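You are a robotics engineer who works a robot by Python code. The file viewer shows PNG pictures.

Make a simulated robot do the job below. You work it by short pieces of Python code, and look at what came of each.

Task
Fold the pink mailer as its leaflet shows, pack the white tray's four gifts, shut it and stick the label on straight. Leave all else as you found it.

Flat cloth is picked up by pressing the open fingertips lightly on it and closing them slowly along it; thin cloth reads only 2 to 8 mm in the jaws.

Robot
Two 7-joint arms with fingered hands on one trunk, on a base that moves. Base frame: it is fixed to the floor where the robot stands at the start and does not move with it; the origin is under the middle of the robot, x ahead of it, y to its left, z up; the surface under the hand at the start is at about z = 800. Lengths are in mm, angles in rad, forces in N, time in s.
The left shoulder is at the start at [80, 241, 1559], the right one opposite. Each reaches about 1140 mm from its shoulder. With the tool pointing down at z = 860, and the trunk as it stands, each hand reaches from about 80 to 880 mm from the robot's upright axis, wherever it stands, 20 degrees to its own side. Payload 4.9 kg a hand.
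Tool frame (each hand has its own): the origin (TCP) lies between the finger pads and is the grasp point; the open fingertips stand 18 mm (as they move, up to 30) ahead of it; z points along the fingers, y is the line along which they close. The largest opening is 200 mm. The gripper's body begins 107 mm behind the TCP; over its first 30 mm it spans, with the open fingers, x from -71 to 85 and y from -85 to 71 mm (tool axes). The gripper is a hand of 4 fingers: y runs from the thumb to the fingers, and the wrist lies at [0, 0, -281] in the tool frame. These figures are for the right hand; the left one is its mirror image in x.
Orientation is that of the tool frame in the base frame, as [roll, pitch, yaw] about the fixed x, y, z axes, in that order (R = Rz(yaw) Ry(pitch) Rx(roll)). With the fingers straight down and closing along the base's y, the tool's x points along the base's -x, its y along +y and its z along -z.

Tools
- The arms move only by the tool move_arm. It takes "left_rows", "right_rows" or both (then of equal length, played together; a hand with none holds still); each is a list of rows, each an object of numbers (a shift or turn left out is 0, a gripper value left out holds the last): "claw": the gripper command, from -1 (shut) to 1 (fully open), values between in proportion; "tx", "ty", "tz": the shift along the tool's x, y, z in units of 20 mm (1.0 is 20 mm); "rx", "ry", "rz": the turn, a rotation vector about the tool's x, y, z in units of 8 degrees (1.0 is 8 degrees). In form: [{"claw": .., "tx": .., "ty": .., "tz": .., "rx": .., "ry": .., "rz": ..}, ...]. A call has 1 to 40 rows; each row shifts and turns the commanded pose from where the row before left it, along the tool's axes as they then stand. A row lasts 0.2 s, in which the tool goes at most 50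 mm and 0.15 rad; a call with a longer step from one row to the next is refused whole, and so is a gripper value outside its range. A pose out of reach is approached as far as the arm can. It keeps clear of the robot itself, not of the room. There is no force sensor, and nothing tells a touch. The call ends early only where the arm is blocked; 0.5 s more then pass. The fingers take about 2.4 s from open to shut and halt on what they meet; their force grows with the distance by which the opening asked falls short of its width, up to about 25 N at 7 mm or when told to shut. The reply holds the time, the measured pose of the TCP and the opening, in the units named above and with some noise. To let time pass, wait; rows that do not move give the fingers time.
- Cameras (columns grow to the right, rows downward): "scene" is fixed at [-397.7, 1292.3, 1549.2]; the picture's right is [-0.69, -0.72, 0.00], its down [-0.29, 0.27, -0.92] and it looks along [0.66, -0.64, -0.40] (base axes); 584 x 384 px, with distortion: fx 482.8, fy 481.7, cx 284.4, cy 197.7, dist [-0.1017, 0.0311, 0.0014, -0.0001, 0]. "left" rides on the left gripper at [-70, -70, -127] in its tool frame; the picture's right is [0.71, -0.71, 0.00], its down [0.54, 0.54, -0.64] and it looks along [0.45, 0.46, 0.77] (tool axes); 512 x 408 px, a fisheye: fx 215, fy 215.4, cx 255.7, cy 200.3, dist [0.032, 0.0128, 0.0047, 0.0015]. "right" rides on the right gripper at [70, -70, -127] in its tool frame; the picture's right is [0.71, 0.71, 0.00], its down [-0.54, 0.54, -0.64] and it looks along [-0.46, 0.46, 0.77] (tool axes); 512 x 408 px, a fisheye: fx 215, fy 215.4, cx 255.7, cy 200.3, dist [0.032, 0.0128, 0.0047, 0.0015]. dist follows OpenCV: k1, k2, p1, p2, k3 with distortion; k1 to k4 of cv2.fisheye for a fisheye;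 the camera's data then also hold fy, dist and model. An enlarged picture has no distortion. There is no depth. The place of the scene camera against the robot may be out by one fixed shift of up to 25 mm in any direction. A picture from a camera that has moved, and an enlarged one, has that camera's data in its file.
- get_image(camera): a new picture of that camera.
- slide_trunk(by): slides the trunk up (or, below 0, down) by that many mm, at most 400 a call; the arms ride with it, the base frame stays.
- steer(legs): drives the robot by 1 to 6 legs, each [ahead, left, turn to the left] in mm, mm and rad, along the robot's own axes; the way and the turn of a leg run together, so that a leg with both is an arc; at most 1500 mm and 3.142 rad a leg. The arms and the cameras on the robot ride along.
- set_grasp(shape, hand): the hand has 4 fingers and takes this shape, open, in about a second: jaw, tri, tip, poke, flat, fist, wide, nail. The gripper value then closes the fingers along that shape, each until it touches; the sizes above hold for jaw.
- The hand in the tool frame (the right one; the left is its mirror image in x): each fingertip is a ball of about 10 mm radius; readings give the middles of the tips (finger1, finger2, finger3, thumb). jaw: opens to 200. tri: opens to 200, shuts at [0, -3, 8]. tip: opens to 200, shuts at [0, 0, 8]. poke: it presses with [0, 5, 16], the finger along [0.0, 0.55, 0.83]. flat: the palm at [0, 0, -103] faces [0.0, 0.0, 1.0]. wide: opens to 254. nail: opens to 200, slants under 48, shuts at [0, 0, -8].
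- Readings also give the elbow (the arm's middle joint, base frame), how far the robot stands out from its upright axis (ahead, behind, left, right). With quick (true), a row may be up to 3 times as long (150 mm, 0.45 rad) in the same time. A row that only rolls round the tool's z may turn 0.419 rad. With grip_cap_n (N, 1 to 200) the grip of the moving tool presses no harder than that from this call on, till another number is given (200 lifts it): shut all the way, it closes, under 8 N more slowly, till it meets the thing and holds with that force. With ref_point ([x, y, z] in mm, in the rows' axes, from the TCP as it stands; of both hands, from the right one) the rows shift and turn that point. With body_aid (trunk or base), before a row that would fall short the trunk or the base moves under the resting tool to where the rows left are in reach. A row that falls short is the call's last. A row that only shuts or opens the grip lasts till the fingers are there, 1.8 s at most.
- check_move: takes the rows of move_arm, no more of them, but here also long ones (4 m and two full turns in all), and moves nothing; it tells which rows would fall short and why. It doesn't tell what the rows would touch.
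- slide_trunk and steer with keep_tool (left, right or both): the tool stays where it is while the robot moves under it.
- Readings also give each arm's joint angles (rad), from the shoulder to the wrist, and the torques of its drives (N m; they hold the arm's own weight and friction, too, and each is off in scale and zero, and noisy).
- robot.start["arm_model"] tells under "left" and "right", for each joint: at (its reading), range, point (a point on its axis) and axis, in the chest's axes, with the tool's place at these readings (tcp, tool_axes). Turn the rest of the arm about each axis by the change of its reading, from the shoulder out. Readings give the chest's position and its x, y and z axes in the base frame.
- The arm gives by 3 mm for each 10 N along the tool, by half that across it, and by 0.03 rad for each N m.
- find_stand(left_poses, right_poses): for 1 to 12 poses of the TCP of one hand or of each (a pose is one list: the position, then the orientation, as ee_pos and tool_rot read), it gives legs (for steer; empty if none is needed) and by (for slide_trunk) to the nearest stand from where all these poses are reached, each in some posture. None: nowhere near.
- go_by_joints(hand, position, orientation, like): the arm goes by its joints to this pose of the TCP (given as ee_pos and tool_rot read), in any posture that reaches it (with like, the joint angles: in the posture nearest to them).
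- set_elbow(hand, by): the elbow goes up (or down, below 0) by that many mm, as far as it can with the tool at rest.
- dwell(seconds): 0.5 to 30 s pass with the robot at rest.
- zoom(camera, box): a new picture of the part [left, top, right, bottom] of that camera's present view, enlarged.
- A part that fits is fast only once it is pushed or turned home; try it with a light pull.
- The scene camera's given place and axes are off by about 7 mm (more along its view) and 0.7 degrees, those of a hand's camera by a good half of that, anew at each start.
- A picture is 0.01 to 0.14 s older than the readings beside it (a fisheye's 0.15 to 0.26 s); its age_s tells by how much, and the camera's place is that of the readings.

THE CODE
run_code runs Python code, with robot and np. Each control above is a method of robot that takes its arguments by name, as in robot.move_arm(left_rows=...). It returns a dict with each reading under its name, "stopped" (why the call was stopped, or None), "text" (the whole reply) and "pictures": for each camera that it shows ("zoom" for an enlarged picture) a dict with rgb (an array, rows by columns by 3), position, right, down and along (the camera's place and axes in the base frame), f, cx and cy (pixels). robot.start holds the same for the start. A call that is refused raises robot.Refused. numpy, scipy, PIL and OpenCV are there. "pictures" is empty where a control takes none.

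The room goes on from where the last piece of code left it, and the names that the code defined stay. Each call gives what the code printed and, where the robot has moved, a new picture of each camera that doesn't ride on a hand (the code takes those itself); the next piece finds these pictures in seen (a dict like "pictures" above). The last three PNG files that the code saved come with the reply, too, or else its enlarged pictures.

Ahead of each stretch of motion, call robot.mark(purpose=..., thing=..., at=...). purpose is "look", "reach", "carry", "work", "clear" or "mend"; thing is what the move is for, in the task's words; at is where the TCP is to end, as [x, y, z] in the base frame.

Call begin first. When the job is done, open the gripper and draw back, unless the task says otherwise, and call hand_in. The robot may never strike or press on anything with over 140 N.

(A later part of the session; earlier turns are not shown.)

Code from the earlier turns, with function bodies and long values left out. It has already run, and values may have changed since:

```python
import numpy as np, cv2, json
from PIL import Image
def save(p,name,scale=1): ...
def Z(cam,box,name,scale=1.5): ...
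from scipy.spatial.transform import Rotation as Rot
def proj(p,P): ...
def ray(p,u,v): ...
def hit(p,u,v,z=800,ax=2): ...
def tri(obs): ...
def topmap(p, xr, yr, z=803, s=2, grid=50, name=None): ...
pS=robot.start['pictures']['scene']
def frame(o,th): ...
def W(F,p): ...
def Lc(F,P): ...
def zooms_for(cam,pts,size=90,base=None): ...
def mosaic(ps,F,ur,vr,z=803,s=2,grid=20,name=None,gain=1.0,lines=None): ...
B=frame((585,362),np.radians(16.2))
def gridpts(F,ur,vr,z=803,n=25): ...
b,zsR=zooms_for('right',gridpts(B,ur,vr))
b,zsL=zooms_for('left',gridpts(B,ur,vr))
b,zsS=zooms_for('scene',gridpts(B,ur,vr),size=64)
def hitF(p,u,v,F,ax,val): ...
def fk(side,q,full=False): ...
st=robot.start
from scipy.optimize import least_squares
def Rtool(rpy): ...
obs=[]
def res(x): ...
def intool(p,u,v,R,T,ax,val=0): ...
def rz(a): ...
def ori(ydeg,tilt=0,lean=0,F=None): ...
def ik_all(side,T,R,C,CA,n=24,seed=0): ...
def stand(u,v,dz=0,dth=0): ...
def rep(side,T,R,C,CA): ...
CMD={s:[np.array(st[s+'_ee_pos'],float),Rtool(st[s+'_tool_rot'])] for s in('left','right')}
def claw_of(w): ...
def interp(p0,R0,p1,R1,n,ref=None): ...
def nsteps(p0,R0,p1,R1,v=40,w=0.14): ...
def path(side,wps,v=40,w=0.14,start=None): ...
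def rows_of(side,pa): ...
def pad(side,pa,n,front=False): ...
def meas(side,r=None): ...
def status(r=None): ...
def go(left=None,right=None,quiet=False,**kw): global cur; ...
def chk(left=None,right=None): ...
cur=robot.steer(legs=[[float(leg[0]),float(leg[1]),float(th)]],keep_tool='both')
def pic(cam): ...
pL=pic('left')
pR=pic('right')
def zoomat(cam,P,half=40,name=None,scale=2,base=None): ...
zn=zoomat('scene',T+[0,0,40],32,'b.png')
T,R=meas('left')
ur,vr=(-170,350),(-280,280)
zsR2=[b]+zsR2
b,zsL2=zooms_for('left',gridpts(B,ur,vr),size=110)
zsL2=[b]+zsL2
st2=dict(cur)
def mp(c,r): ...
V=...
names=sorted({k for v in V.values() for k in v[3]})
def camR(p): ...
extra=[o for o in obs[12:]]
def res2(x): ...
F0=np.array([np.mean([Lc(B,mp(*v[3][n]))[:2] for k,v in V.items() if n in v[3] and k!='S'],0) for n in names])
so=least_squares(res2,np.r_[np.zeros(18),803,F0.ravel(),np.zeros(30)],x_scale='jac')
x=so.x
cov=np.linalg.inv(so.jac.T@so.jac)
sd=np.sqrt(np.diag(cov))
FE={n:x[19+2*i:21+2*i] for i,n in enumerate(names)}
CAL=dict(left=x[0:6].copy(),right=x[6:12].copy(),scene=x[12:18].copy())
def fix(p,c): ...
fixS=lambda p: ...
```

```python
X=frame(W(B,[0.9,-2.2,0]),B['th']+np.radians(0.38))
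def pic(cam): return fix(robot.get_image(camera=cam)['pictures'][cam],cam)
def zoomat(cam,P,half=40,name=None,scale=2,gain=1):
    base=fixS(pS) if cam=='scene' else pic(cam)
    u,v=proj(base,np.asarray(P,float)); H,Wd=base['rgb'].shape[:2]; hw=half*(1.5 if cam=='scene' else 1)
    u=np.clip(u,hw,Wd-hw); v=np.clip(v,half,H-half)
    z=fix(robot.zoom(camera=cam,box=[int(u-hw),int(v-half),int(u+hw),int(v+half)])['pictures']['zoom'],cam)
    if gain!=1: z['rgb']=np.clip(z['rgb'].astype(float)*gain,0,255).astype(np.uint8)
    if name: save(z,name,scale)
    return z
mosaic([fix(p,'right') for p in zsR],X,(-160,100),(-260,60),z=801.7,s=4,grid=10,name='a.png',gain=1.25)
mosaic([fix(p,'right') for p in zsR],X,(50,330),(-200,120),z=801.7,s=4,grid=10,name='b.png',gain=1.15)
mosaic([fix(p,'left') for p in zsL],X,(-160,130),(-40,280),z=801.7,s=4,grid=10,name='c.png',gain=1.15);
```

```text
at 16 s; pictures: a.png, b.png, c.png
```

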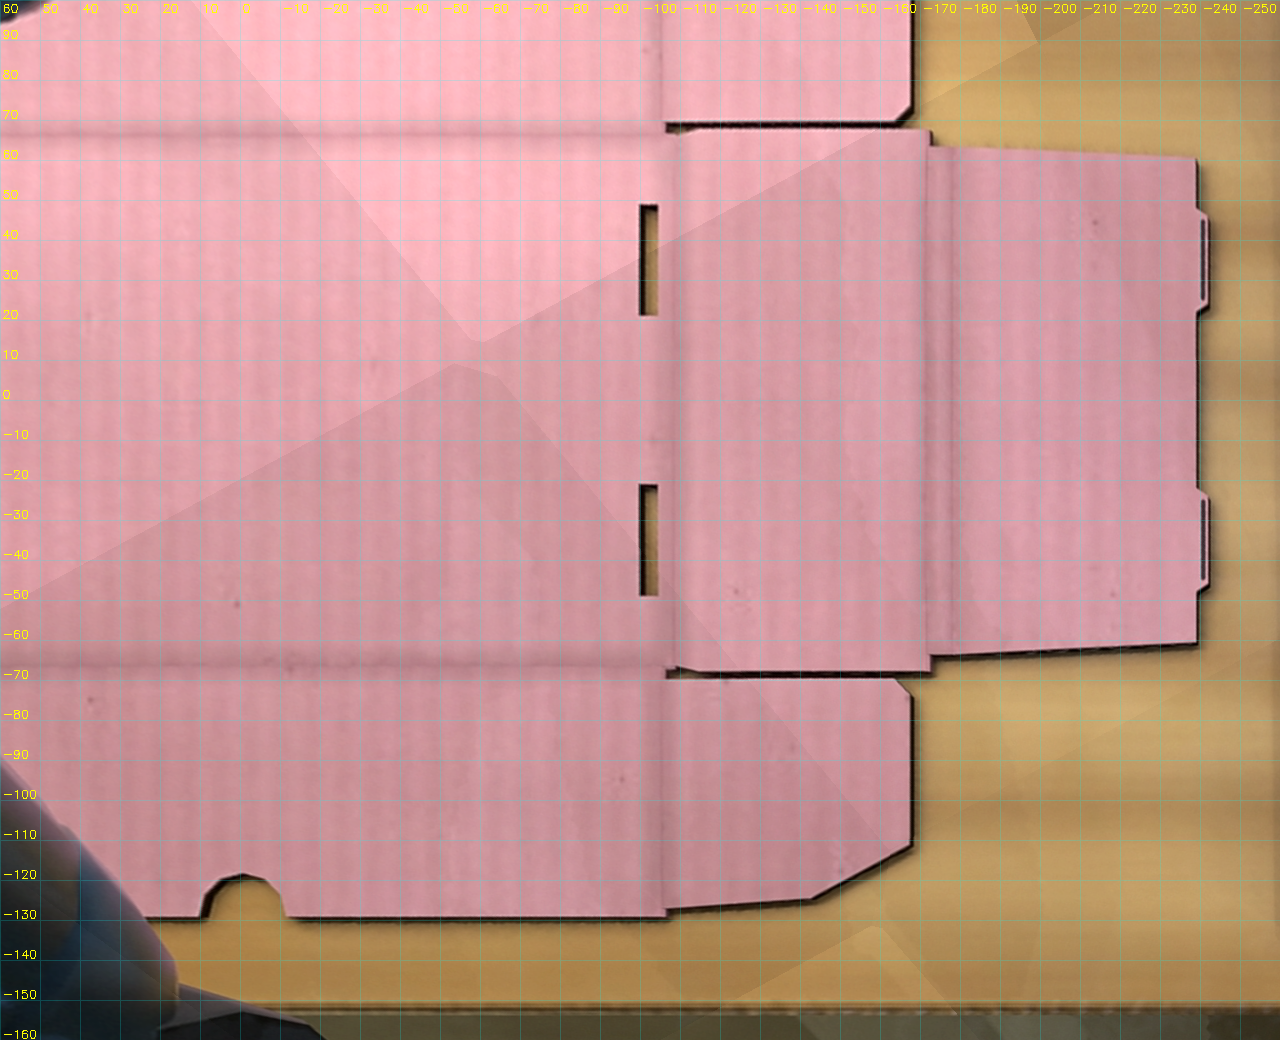

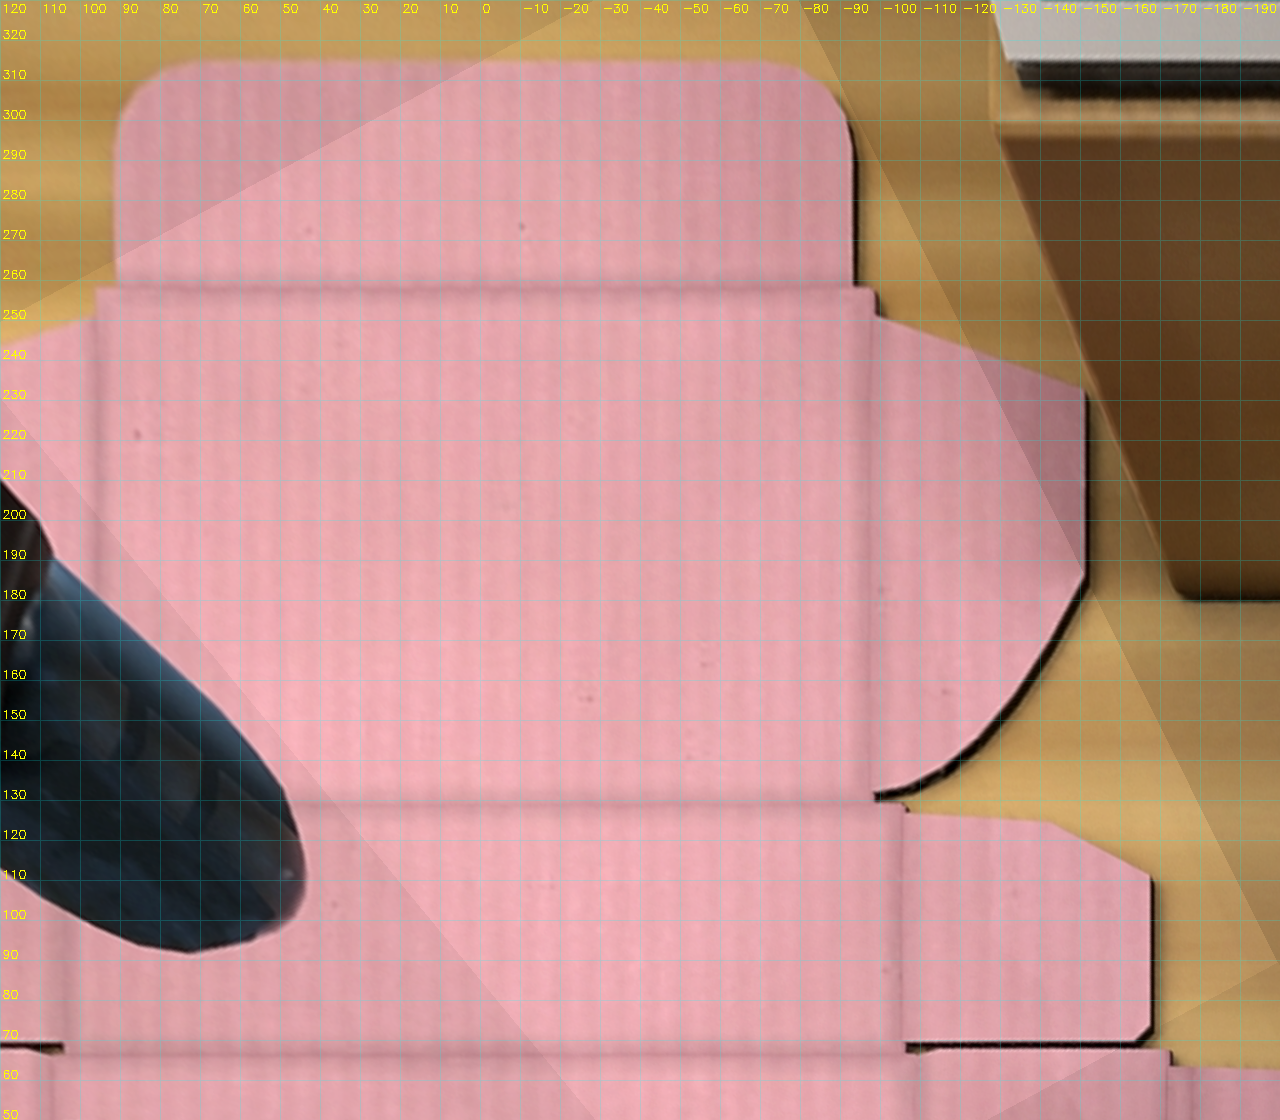

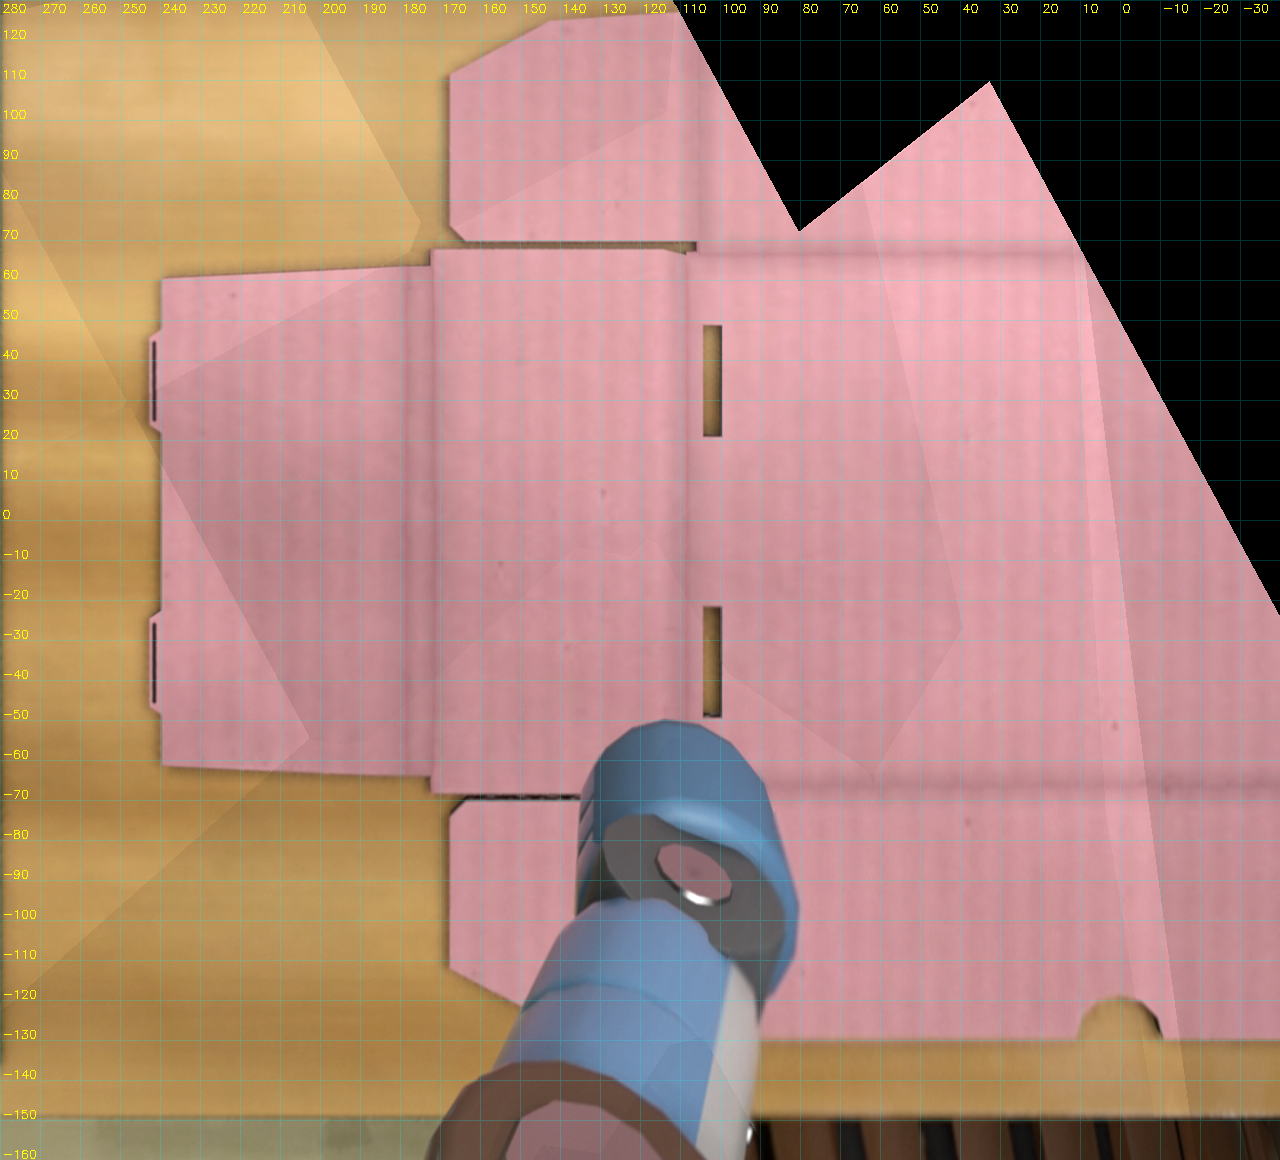

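```python
ZT=799.5; TH=2.3; ZH=ZT+TH/2
def hinge(o,ax,deg):
    R=Rot.from_rotvec(np.array(ax,float)*np.radians(deg)).as_matrix(); M=np.eye(4); M[:3,:3]=R; M[:3,3]=np.array(o)-R@np.array(o); return M
def mir(P): return [(a,-b) for a,b in P]
def miru(P): return [(-a,b) for a,b in P]
EAR=[(69.5,105.5),(69.5,163.5),(73.5,167.5),(111,167.5),(124.5,143),(127,105.5)]
DUST=[(131,97.5),(135,112),(150,130),(186,151),(233,151),(251,97.5)]
POLY=dict(base=[(-66.5,-108.7),(-66.5,108.7),(66.5,108.7),(66.5,-108.7)],
 f=[(-66.5,-106),(-66.5,106),(-129.5,106),(-129.5,-106)], b=[(66.5,-106),(66.5,106),(129.7,106),(129.7,-106)],
 eBL=EAR,eBR=mir(EAR),eFL=miru(EAR),eFR=mir(miru(EAR)),
 lid=[(129.7,-97.5),(129.7,97.5),(257.7,97.5),(257.7,-97.5)],dL=DUST,dR=mir(DUST),
 t=[(257.7,-92.5),(257.7,92.5),(295,92.5),(309,86.5),(315,72),(315,-72),(309,-86.5),(295,-92.5)])
for s,k in(('L',1),('R',-1)):
    POLY['o'+s]=[(-68,108.7*k),(68,108.7*k),(68,172*k),(-68,172*k)]
    POLY['s'+s]=[(-64,172*k),(64,172*k),(64,178.3*k),(-64,178.3*k)]
    POLY['i'+s]=[(-63.5,178.3*k),(63.5,178.3*k),(60.5,239.3*k),(-60.5,239.3*k)]
def boxT(A):
    g=lambda k:A.get(k,0.); T={'base':np.eye(4)}
    T['f']=hinge([-66.5,0,ZH],[0,1,0],g('f')); T['b']=hinge([66.5,0,ZH],[0,-1,0],g('b'))
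    T['lid']=T['b']@hinge([129.7,0,ZH],[0,-1,0],g('lid')); T['t']=T['lid']@hinge([257.7,0,ZH],[0,-1,0],g('t'))
    for s,k in(('L',1),('R',-1)):
        T['eF'+s]=T['f']@hinge([0,105.5*k,ZH],[k,0,0],g('eF'+s)); T['eB'+s]=T['b']@hinge([0,105.5*k,ZH],[k,0,0],g('eB'+s))
        T['d'+s]=T['lid']@hinge([0,97.5*k,ZH],[k,0,0],g('d'+s))
        T['o'+s]=hinge([0,108.7*k,ZH],[k,0,0],g('o'+s)); T['s'+s]=T['o'+s]@hinge([0,172*k,ZH],[k,0,0],g('s'+s)); T['i'+s]=T['s'+s]@hinge([0,178.3*k,ZH],[k,0,0],g('i'+s))
    return T
def bpt(A,k,uv,h=0,F=None):
    T=boxT(A)[k]; return W(F or X,(T@np.array([uv[0],uv[1],ZH+h,1]))[:3])
def boxpolys(A,F=None):
    T=boxT(A); return {k:W(F or X,(np.c_[np.array(P),np.full(len(P),ZH),np.ones(len(P))]@T[k].T)[:,:3]) for k,P in POLY.items()}
def d_poly(P,poly):
    n=np.cross(poly[1]-poly[0],poly[2]-poly[1]); n/=np.linalg.norm(n); h=(P-poly[0])@n; ins=np.ones(len(P),bool); de=np.full(len(P),1e9)
    for i in range(len(poly)):
        a,b=poly[i],poly[(i+1)%len(poly)]; e=b-a; ins&=(np.cross(e,P-a)@n>=0)
        t=np.clip((P-a)@e/(e@e),0,1); de=np.minimum(de,np.linalg.norm(P-a-t[:,None]*e,axis=1))
    return np.where(ins,np.abs(h),de)-TH/2
def finger(r,z,slant):
    tip=np.array([r,z]); a=np.radians(slant); dip=tip+24*np.array([np.sin(a),-np.cos(a)]); b=np.array([57.,-104]); d=dip-b; Ld=np.linalg.norm(d)
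    if Ld>=101.5: pip=b+d*61/102
    else:
        x=(61**2-41**2+Ld**2)/(2*Ld); e=d/Ld; pip=b+e*x+np.sqrt(61**2-x*x)*np.array([e[1],-e[0]])
    return [b,pip,dip,tip]
DIRS=dict(f1=(1,0),f2=(0,1),f3=(-1,0),th=(0,-1))
def hand_spheres(side,shape,w=0):
    r=w/2+10; js=-13*max(0,(r-70)/40); spl=finger(145,-12,-44); F={}
    if shape=='jaw': F={k:finger(r,8,js) for k in DIRS}
    if shape=='tip': F=dict(f1=spl,f3=spl,f2=finger(r,8,js),th=finger(r,8,js))
    if shape=='nail':
        k=np.clip((80-w)/32,0,1); n=finger(r-0.5,8-16*k,73*k); F=dict(f1=spl,f3=spl,f2=n,th=n)
    if shape=='poke': c=finger(33,-38,105); F=dict(f1=c,f2=c,f3=c,th=finger(0.9,7.9,30))
    if shape=='flat': F={k:finger(57,19,0) for k in DIRS}
    S=[];N=[];m=1 if side=='right' else -1
    for k,J in F.items():
        dx,dy=DIRS[k]
        for i,(nm,ra,rb) in enumerate([('prox',13,12.5),('mid',12.5,11),('dist',11,10)]):
            for t in np.linspace(0,1,6)[1:]:
                q=J[i]+(J[i+1]-J[i])*t; S.append([m*dx*q[0],dy*q[0],q[1],ra+(rb-ra)*t]); N.append(k+'.'+('tip' if(i==2 and t==1) else nm))
    for a in np.arange(0,360,22.5):
        c,s=np.cos(np.radians(a)),np.sin(np.radians(a)); S.append([50*c,50*s,-128,25]); N.append('palm'); S.append([32*c,32*s,-152,25]); N.append('palm')
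    S.append([0,0,-128,25]); N.append('palm')
    for z in(-185,-210,-235): S.append([0,0,z,34]); N.append('neck')
    S.append([0,0,-281,47]); N.append('wrist')
    S.append([m*74,-74,-135,20]); N.append('cam'); S.append([m*55,-55,-135,12]); N.append('cam')
    return np.array(S,float),N
OBST=dict(table=([-151,-600,770],[385,1000,ZT]),backwall=([385,-700,0],[500,1000,2000]),sidewall=([-2000,-700,0],[500,-600,2500]),
 woodbox=([179,-600,790],[385,-172,882]),board=([-135,-590,790],[170,-261,809]),tray=([-117,-578,800],[25,-280,826]),mat=([-146,270,790],[148,700,802]),
 shelf=([180,-700,1340],[400,700,1380]),glue=([195,265,800],[235,310,900]),disp=([50,-570,800],[165,-440,885]))
def d_box(P,lo,hi):
    q=np.maximum(np.array(lo)-P,P-np.array(hi)); return np.linalg.norm(np.maximum(q,0),axis=1)+np.minimum(q.max(1),0)
LEAF=W(B,[[185,-178,882],[185,-600,882],[350,-600,1145],[350,-178,1145]])
def clear(hands,A=None,lim=8,F=None,skip=(),pr=True):
    """hands: list of (side,shape,w,p,R)"""
    out=[]; HS=[]
    bp=boxpolys(A,F) if A is not None else {}
    for side,shape,w,p,R in hands:
        S,N=hand_spheres(side,shape,w); P=S[:,:3]@R.T+p; HS.append((P,S[:,3],N))
        for k,poly in list(bp.items())+[('leaflet',LEAF)]:
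            if k in skip: continue
            d=d_poly(P,poly)-S[:,3]; i=d.argmin()
            if d[i]<lim: out.append((round(float(d[i]),1),side[0]+':'+N[i],k))
        for k,(lo,hi) in OBST.items():
            if k in skip: continue
            d=d_box(Lc(B,P),lo,hi)-S[:,3]; i=d.argmin()
            if d[i]<lim: out.append((round(float(d[i]),1),side[0]+':'+N[i],k))
    if len(HS)==2:
        (P,r,N),(Q,s,M)=HS; D=np.linalg.norm(P[:,None]-Q[None],axis=2)-r[:,None]-s[None]; i,j=np.unravel_index(D.argmin(),D.shape)
        if D[i,j]<lim+25: out.append((round(float(D[i,j]),1),N[i],M[j]))
    if pr: print(sorted(out))
    return sorted(out)
def overlay(p,A,name=None,scale=2,F=None,hands=(),col=(0,255,0),keys=None):
    im=np.array(Image.fromarray(p['rgb']).resize((int(p['rgb'].shape[1]*scale),int(p['rgb'].shape[0]*scale)),Image.LANCZOS))
    for k,poly in (boxpolys(A,F).items() if A is not None else []):
        if keys and k not in keys: continue
        pts=np.concatenate([np.linspace(poly[i],poly[(i+1)%len(poly)],8) for i in range(len(poly))])
        uv=(proj(p,pts)+0.5)*scale-0.5
        if np.isfinite(uv).all() and np.abs(uv).max()<2e4: cv2.polylines(im,[(uv*16).astype(np.int32)],True,col,1,cv2.LINE_AA,4)
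    for side,shape,w,T,R in hands:
        S,N=hand_spheres(side,shape,w); P=S[:,:3]@R.T+T; uv=(proj(p,P)+0.5)*scale-0.5
        for q,r,c,n in zip(uv,S[:,3],P,N):
            if np.isfinite(q).all() and np.abs(q).max()<2e4 and '.' in n: cv2.circle(im,(int(q[0]),int(q[1])),int(r*p['f']*scale/np.linalg.norm(c-p['position'])),(255,255,0),1,cv2.LINE_AA)
    if name: Image.fromarray(im).save(name)
    return im
POKE=np.array([0,-0.9,7.9])
def at(P,R,ref): return np.asarray(P,float)-R@np.asarray(ref,float)
Rh=ori(135,25,-45,X); pH=at(W(X,[45,-85,ZT+TH+10]),Rh,POKE)
NT=np.array([0,-32.6,-8.])   # thumb tip centre in nail shape at 47 mm
def wall_tip(phi,r,off=11.2):   # tip centre on the outside of the front wall
    a=np.radians(phi); return np.array([-66.5-r*np.cos(a)-off*np.sin(a), ZH+r*np.sin(a)-off*np.cos(a)])
for phi,r,tl in[(15,66,5),(30,62,5),(45,58,0),(60,56,0),(75,55,0),(90,54,0),(105,54,0),(120,54,-5),(130,54,-10)]:
    u,z=wall_tip(phi,r); R=ori(0,tl,180,X); p=at(W(X,[u,85,z]),R,NT); print(phi,round(u),round(z),end=' ')
    clear([('left','nail',46,p,R),('right','poke',0,pH,Rh)],dict(f=phi))
T,R=meas('left'); overlay(zoomat('scene',T+[0,0,20],50),{}, 'a.png',hands=[('left','nail',47,T,R)]);
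```

```text
15 -133 807 [(-7.4, 'l:f1.tip', 'f'), (-2.6, 'l:th.tip', 'table'), (-0.0, 'r:th.tip', 'base'), (0.9, 'l:f2.tip', 'base'), (2.3, 'r:th.tip', 'table')]
30 -126 822 [(-0.4, 'l:f1.tip', 'f'), (-0.0, 'r:th.tip', 'base'), (2.3, 'r:th.tip', 'table')]
45 -115 834 [(-0.0, 'l:th.tip', 'f'), (-0.0, 'r:th.tip', 'base'), (2.3, 'r:th.tip', 'table')]
60 -104 844 [(-0.0, 'l:th.tip', 'f'), (-0.0, 'r:th.tip', 'base'), (2.3, 'r:th.tip', 'table')]
75 -92 851 [(-0.0, 'l:th.tip', 'f'), (-0.0, 'r:th.tip', 'base'), (2.3, 'r:th.tip', 'table')]
90 -78 855 [(-0.0, 'l:th.tip', 'f'), (-0.0, 'r:th.tip', 'base'), (2.3, 'r:th.tip', 'table'), (29.8, 'f1.mid', 'f2.prox')]
105 -63 856 [(-0.0, 'l:th.tip', 'f'), (-0.0, 'r:th.tip', 'base'), (2.3, 'r:th.tip', 'table'), (16.8, 'f1.mid', 'f2.prox')]
120 -49 853 [(-0.0, 'l:th.tip', 'f'), (-0.0, 'r:th.tip', 'base'), (2.3, 'r:th.tip', 'table'), (6.1, 'f1.mid', 'f2.prox')]
130 -40 849 [(-0.0, 'l:th.tip', 'f'), (-0.0, 'r:th.tip', 'base'), (2.3, 'r:th.tip', 'table'), (4.7, 'f1.mid', 'f2.mid')]
at 16 s; pictures: a.png
```

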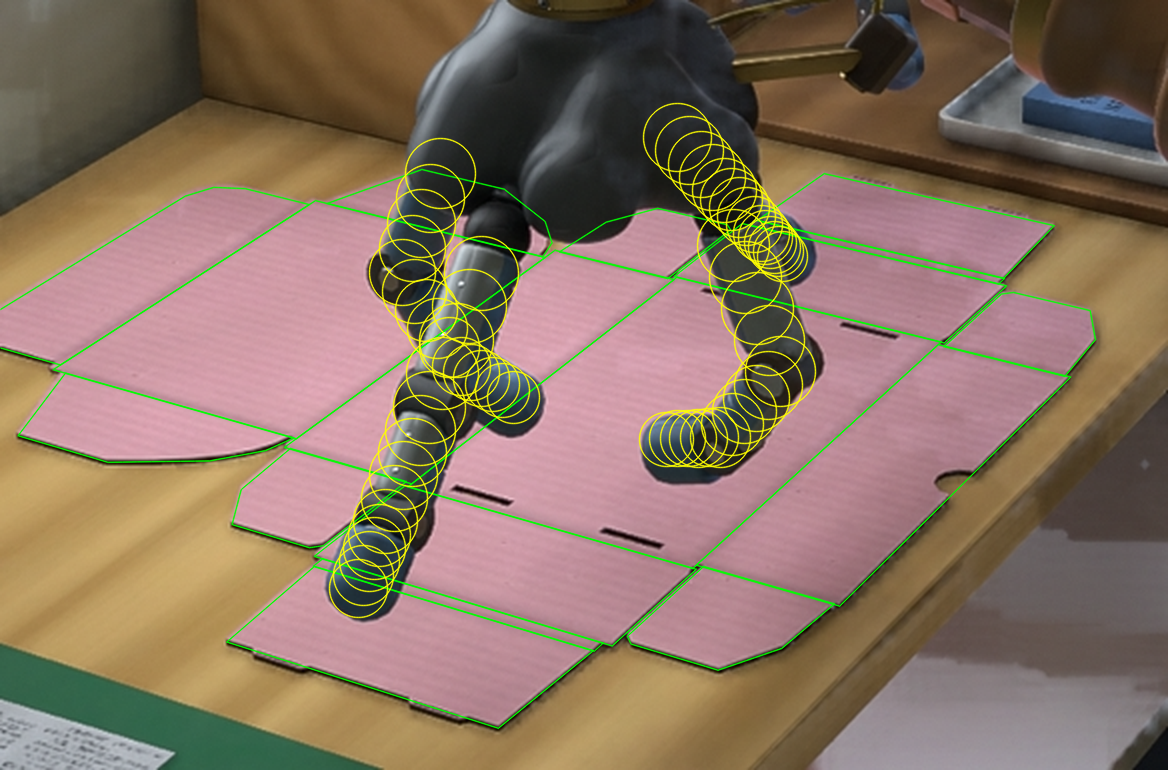

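```python
robot.mark(purpose='reach',thing='pink mailer front wall',at=list(W(X,[-113,85,802])))
pH=at(W(X,[45,-92,ZT+TH+10-3]),Rh,POKE)
R1=ori(0,4,180,X); p1=at(W(X,[-145,85,ZT+10]),R1,NT)
pl=path('left',[dict(p=p1+[0,0,18],R=R1,n=6),dict(p=p1+[0,0,5],n=1),dict(p=p1,n=2)])
pr=path('right',[dict(p=pH+[0,0,20],R=Rh,n=6),dict(p=pH+[0,0,6],n=1),dict(p=pH,n=2)])
chk(pl,pr)
go(pl,pr)
def tipsB(side,F=None):
    T,R=meas(side); return Lc(F or X,np.array(cur[side+'_fingertips'])@R.T+T).round(1)
print(tipsB('left'),tipsB('right'))
T,R=meas('left')
zoomat('left',T+R@NT,45,'a.png'); zoomat('scene',T+R@NT,22,'b.png');
```

```text
every row is in reach
left fingertips at the last pose, as now bent (base frame): [[494.0, 271.0, 816.0], [484.0, 417.0, 815.0], [414.0, 545.0, 816.0], [422.0, 399.0, 811.0]]
right fingertips at the last pose, as now bent (base frame): [[655.0, 245.0, 852.0], [644.0, 290.0, 867.0], [688.0, 305.0, 852.0], [654.0, 285.0, 810.0]]
t 18.8 stopped: None
left B [-112.8   79.9  805.6] err [-1.2 -2.1  1.8] [-0.1  0.1 -0.5] w 47.0 tips [[-142.9, -0.2, -11.6], [0.4, 32.1, -8.6], [143.4, -0.2, -11.7], [0.6, -33.2, -7.8]] 
    q [0.091, -0.223, -0.401, 1.81, -0.106, -1.536, 0.298] tq [-1.36, 6.12, 0.41, 12.65, -0.1, -0.14, 0.38] elbow [-529.  209. 1112.]
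right B [ 48.7 -96.8 819.7] err [ 0.4 -1.2  3.4] [ 0.2  0.2 -0.2] w 0.0 tips [[33.7, 0.2, -38.5], [-0.4, 33.6, -39.5], [-34.5, 0.2, -38.4], [-0.3, 3.2, 6.6]] 
    q [0.108, 0.379, -0.358, 1.11, 0.499, -1.707, -2.147] tq [0.46, 22.24, 2.72, 12.23, -0.48, -0.18, 0.17] elbow [-267. -262. 1158.]
[[-115.3  -60.   817.3]
 [ -81.7   83.   816.4]
 [-113.   226.3  817.1]
 [-146.8   83.8  811.1]] [[  34.8 -130.2  854.6]
 [  38.   -85.1  869.8]
 [  83.1  -82.1  854.5]
 [  43.4  -90.7  815.1]]
at 19 s; pictures: scene, a.png, b.png
```

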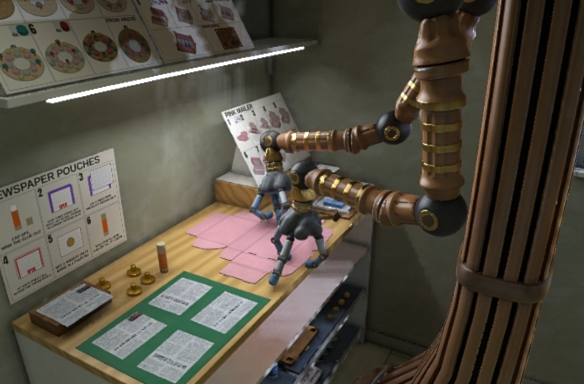

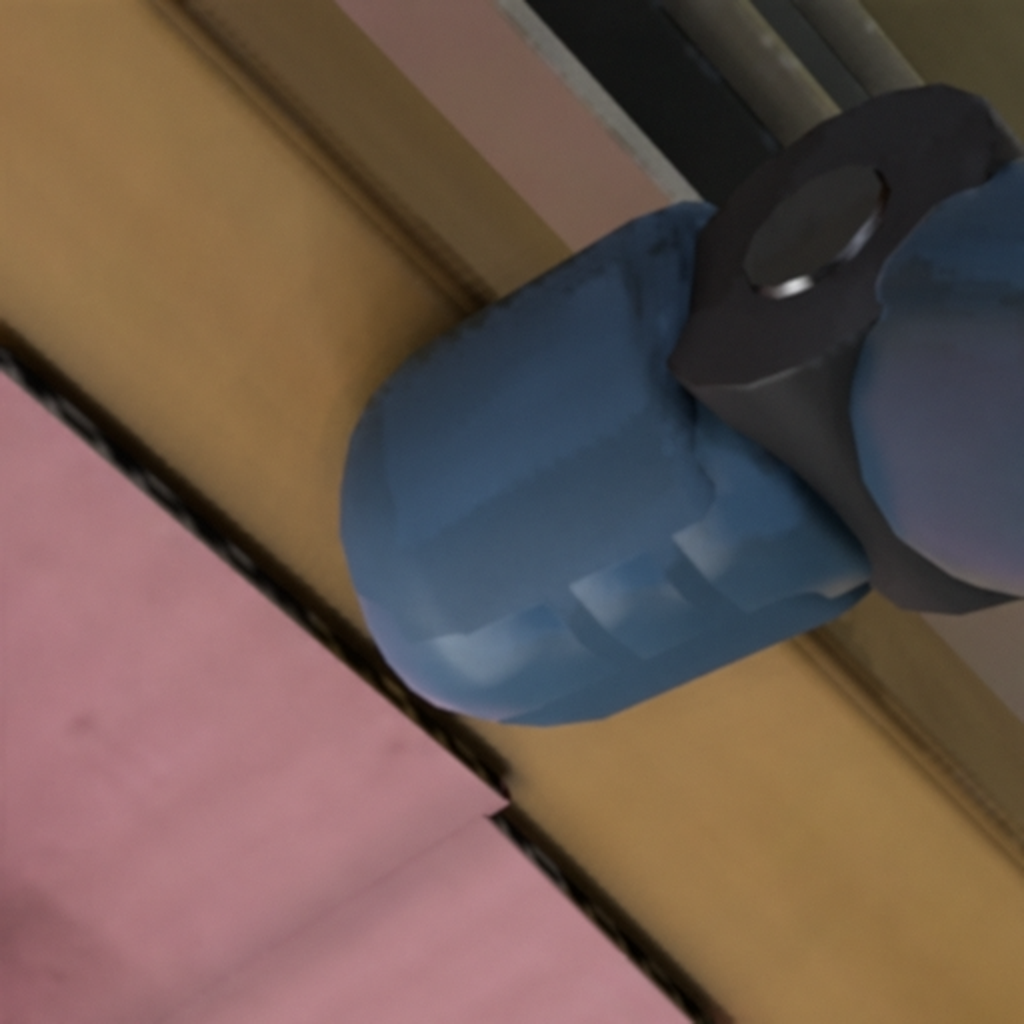

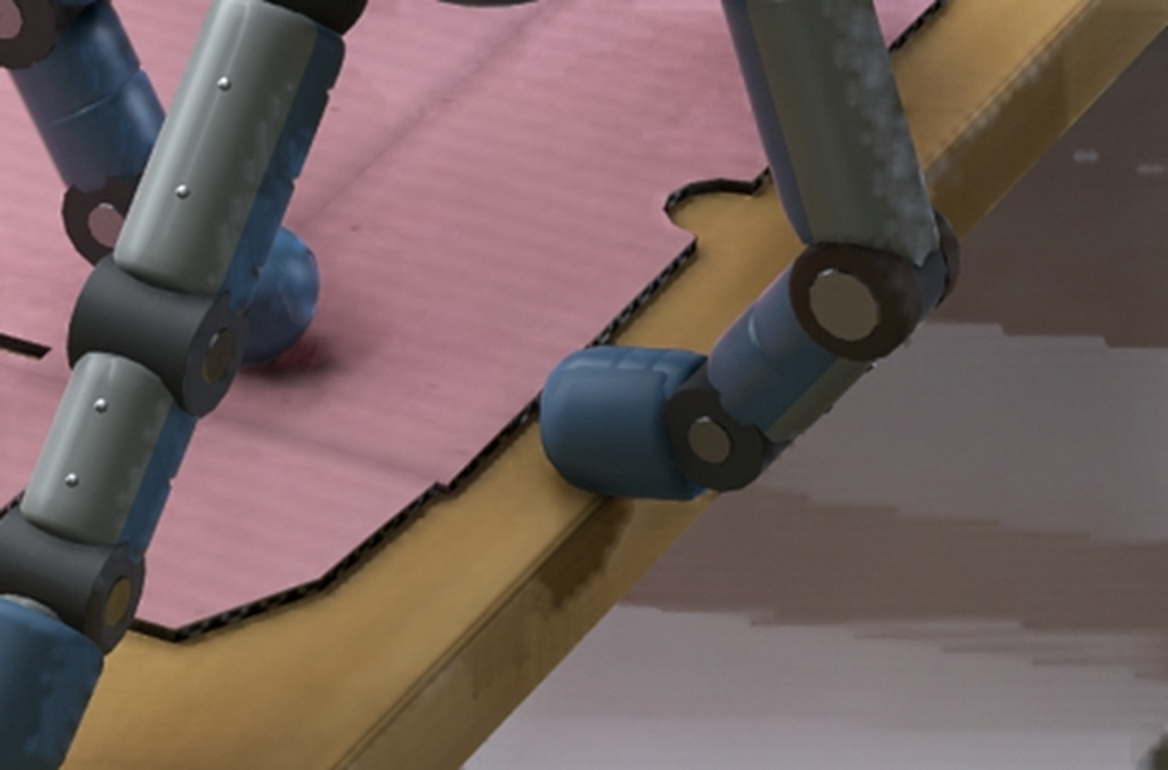

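```python
CMD['left'][0]=CMD['left'][0]+B['R']@np.array([0,-2.2,0.8]); CMD['left'][1]=rz(-0.4)@CMD['left'][1]
robot.mark(purpose='work',thing='pink mailer front wall',at=list(W(X,[-99,83,802])))
p0=CMD['left'][0].copy(); U=X['R'][:,0]; Vv=X['R'][:,1]; Zv=np.array([0,0,1.])
pl=path('left',[dict(p=p0+3*U-2*Zv,n=1),dict(p=p0+15*U-2*Zv,n=4)])
go(pl)
print(tipsB('left'))
T,R=meas('left')
zoomat('left',T+R@NT,45,'a.png'); overlay(zoomat('scene',T+R@NT,22),{},'b.png');
```

```text
t 20.3 stopped: None
left B [-97.7  81.8 805.1] err [-1.1  1.8  2.5] [ 0.   0.1 -0.2] w 47.0 tips [[-142.9, -0.2, -11.6], [0.4, 32.1, -8.6], [143.4, -0.2, -11.7], [0.3, -34.7, -7.6]] 
    q [0.093, -0.187, -0.405, 1.777, -0.093, -1.539, 0.304] tq [-0.59, 8.78, 0.71, 12.32, -0.12, 0.68, 0.33] elbow [-513.  208. 1112.]
right B [ 49.  -95.8 819.5] err [ 0.7 -0.1  3.2] [ 0.2  0.2 -0.2] w 0.0 tips [[33.7, 0.2, -38.5], [-0.4, 33.6, -39.5], [-34.5, 0.2, -38.4], [0.4, 2.2, 6.7]] 
    q [0.108, 0.38, -0.356, 1.108, 0.501, -1.707, -2.147] tq [0.76, 21.08, 2.76, 11.36, -0.76, -0.12, 0.22] elbow [-266. -262. 1158.]
[[-100.4  -58.2  816.7]
 [ -66.6   84.7  815.8]
 [ -97.5  228.   816.8]
 [-133.1   85.3  810.3]]
at 20 s; pictures: scene, a.png, b.png
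```

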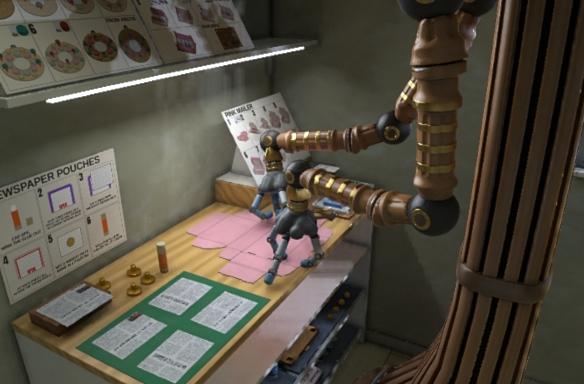

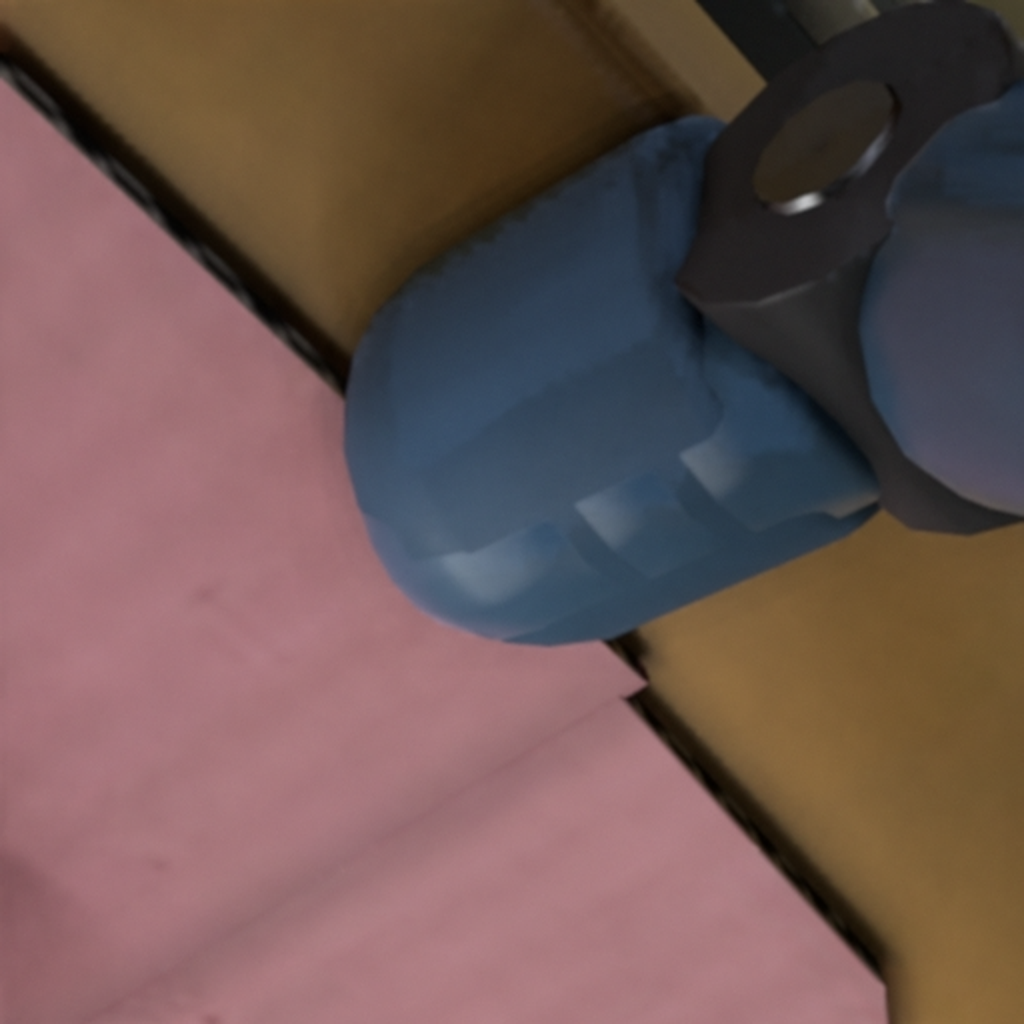

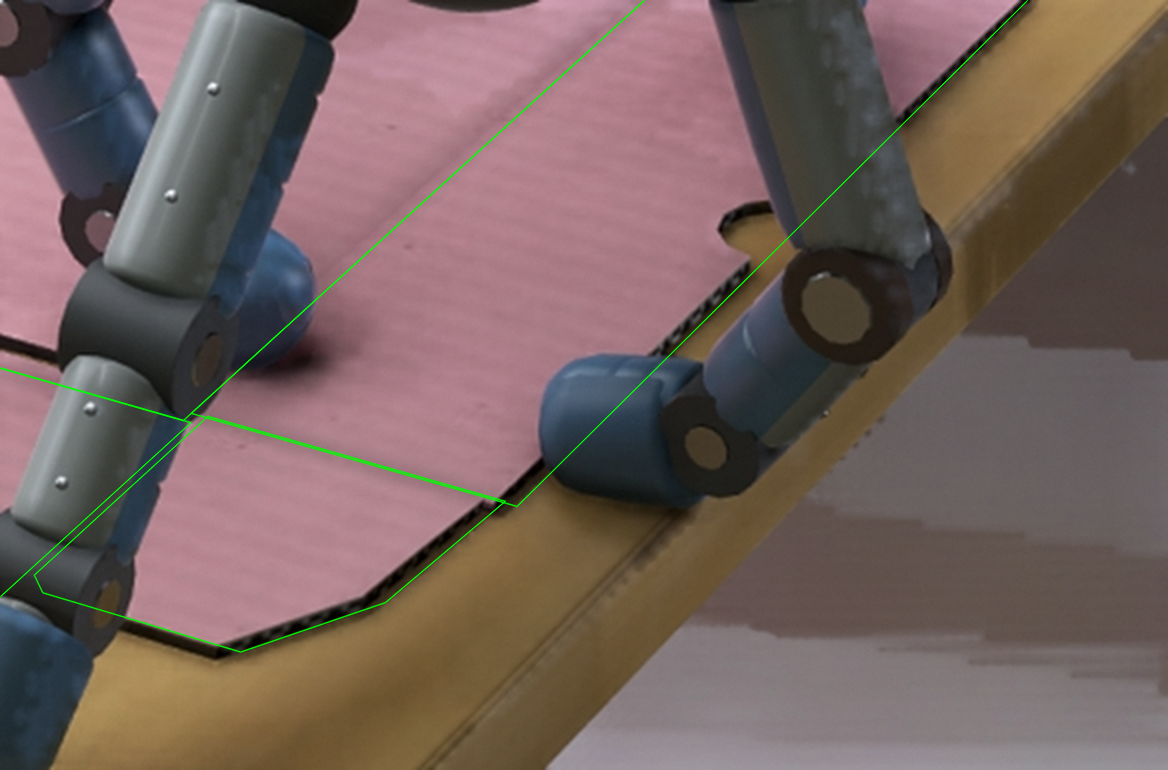

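```python
T,R=meas('left')
b,zs=zooms_for('left',gridpts(X,(-160,-40),(-20,180)),size=80); zs=[fix(p,'left') for p in [b]+zs]
mosaic(zs,X,(-165,-20),(-30,190),z=801.7,s=5,grid=10,name='a.png',gain=1.3)
b,zs=zooms_for('scene',gridpts(X,(-160,70),(-20,250)),size=50); zs=[fix(p,'scene') for p in [b]+zs]
mosaic(zs,X,(-165,80),(-30,260),z=801.7,s=4,grid=10,name='b.png',gain=1.1)
zoomat('left',T+R@NT+[0,0,-8],30,'c.png',gain=1.6);
```

```text
at 20 s; pictures: a.png, b.png, c.png
```

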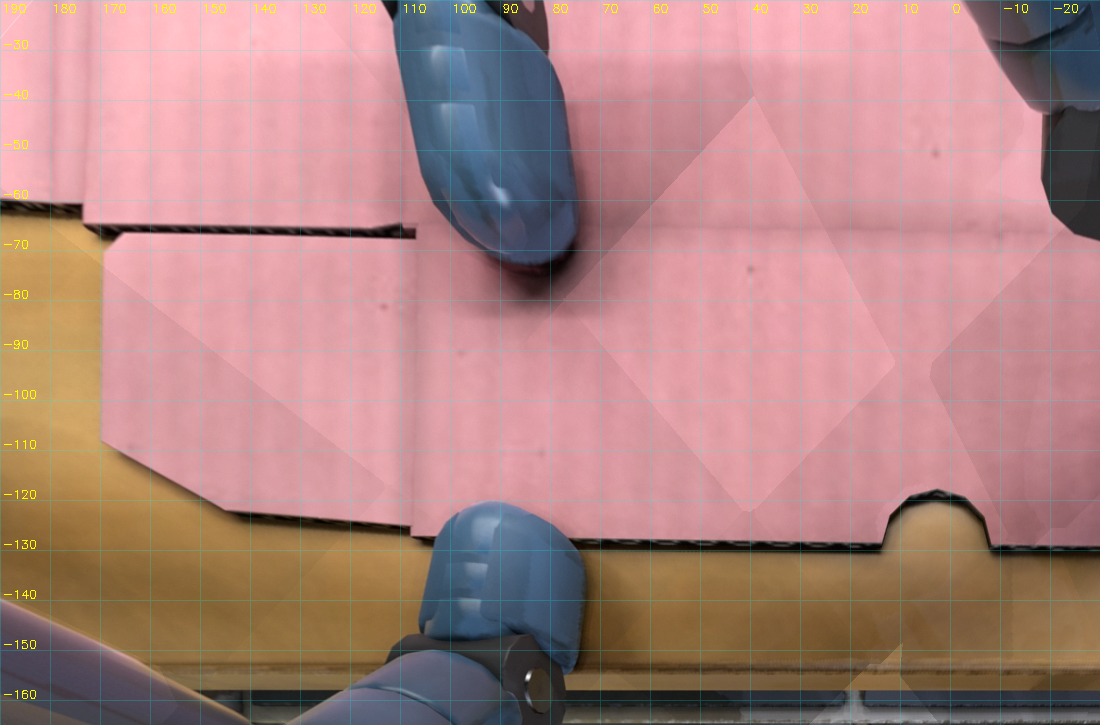

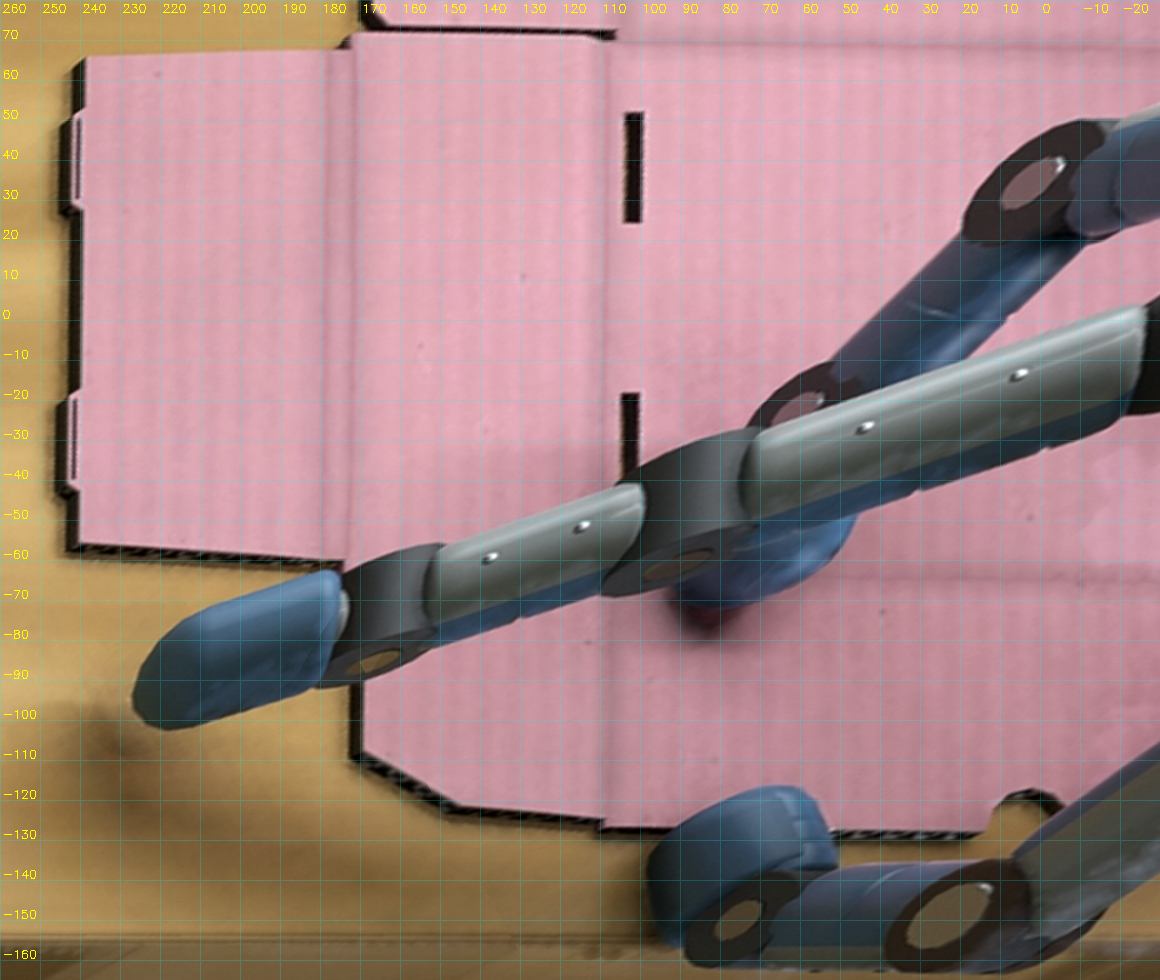

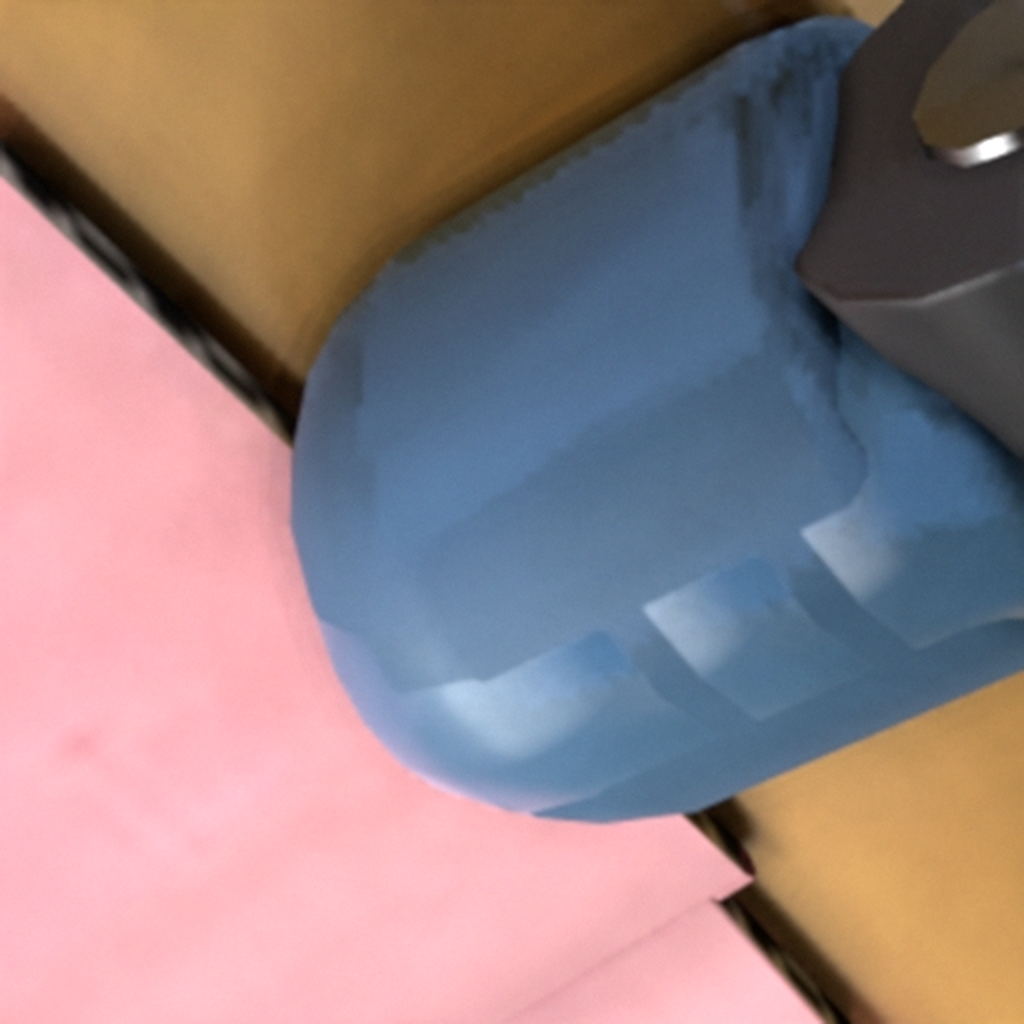

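```python
p0=CMD['left'][0].copy()
pl=path('left',[dict(p=p0+0.7*U+6*Zv,n=2),dict(p=p0+2.5*U+14*Zv,n=2)])
go(pl)
print(tipsB('left'))
T,R=meas('left')
zoomat('left',T+R@NT,45,'a.png',gain=1.3); overlay(zoomat('scene',T+R@NT,22),{},'b.png');
```

```text
t 21.4 stopped: None
left B [-96.5  81.  817.1] err [-2.4  1.1  0.5] [-0.1  0.  -0.1] w 46.9 tips [[-142.9, -0.2, -11.6], [0.4, 32.1, -8.6], [143.4, -0.2, -11.7], [-0.5, -32.8, -8.3]] 
    q [0.091, -0.185, -0.407, 1.806, -0.093, -1.567, 0.304] tq [-1.24, 6.9, 0.15, 12.13, -0.03, -0.13, 0.42] elbow [-512.  207. 1114.]
right B [ 48.8 -95.4 820. ] err [0.5 0.3 3.7] [ 0.3  0.3 -0.2] w 0.0 tips [[33.7, 0.2, -38.5], [-0.4, 33.6, -39.5], [-34.5, 0.2, -38.4], [-0.2, 1.0, 7.5]] 
    q [0.108, 0.379, -0.356, 1.11, 0.503, -1.709, -2.145] tq [1.5, 20.85, 3.04, 11.4, -1.33, 0.25, 0.16] elbow [-266. -262. 1158.]
[[ -99.   -59.   828.8]
 [ -65.4   84.   827.9]
 [ -96.7  227.3  828.6]
 [-130.2   83.7  823.1]]
at 21 s; pictures: scene, a.png, b.png
```

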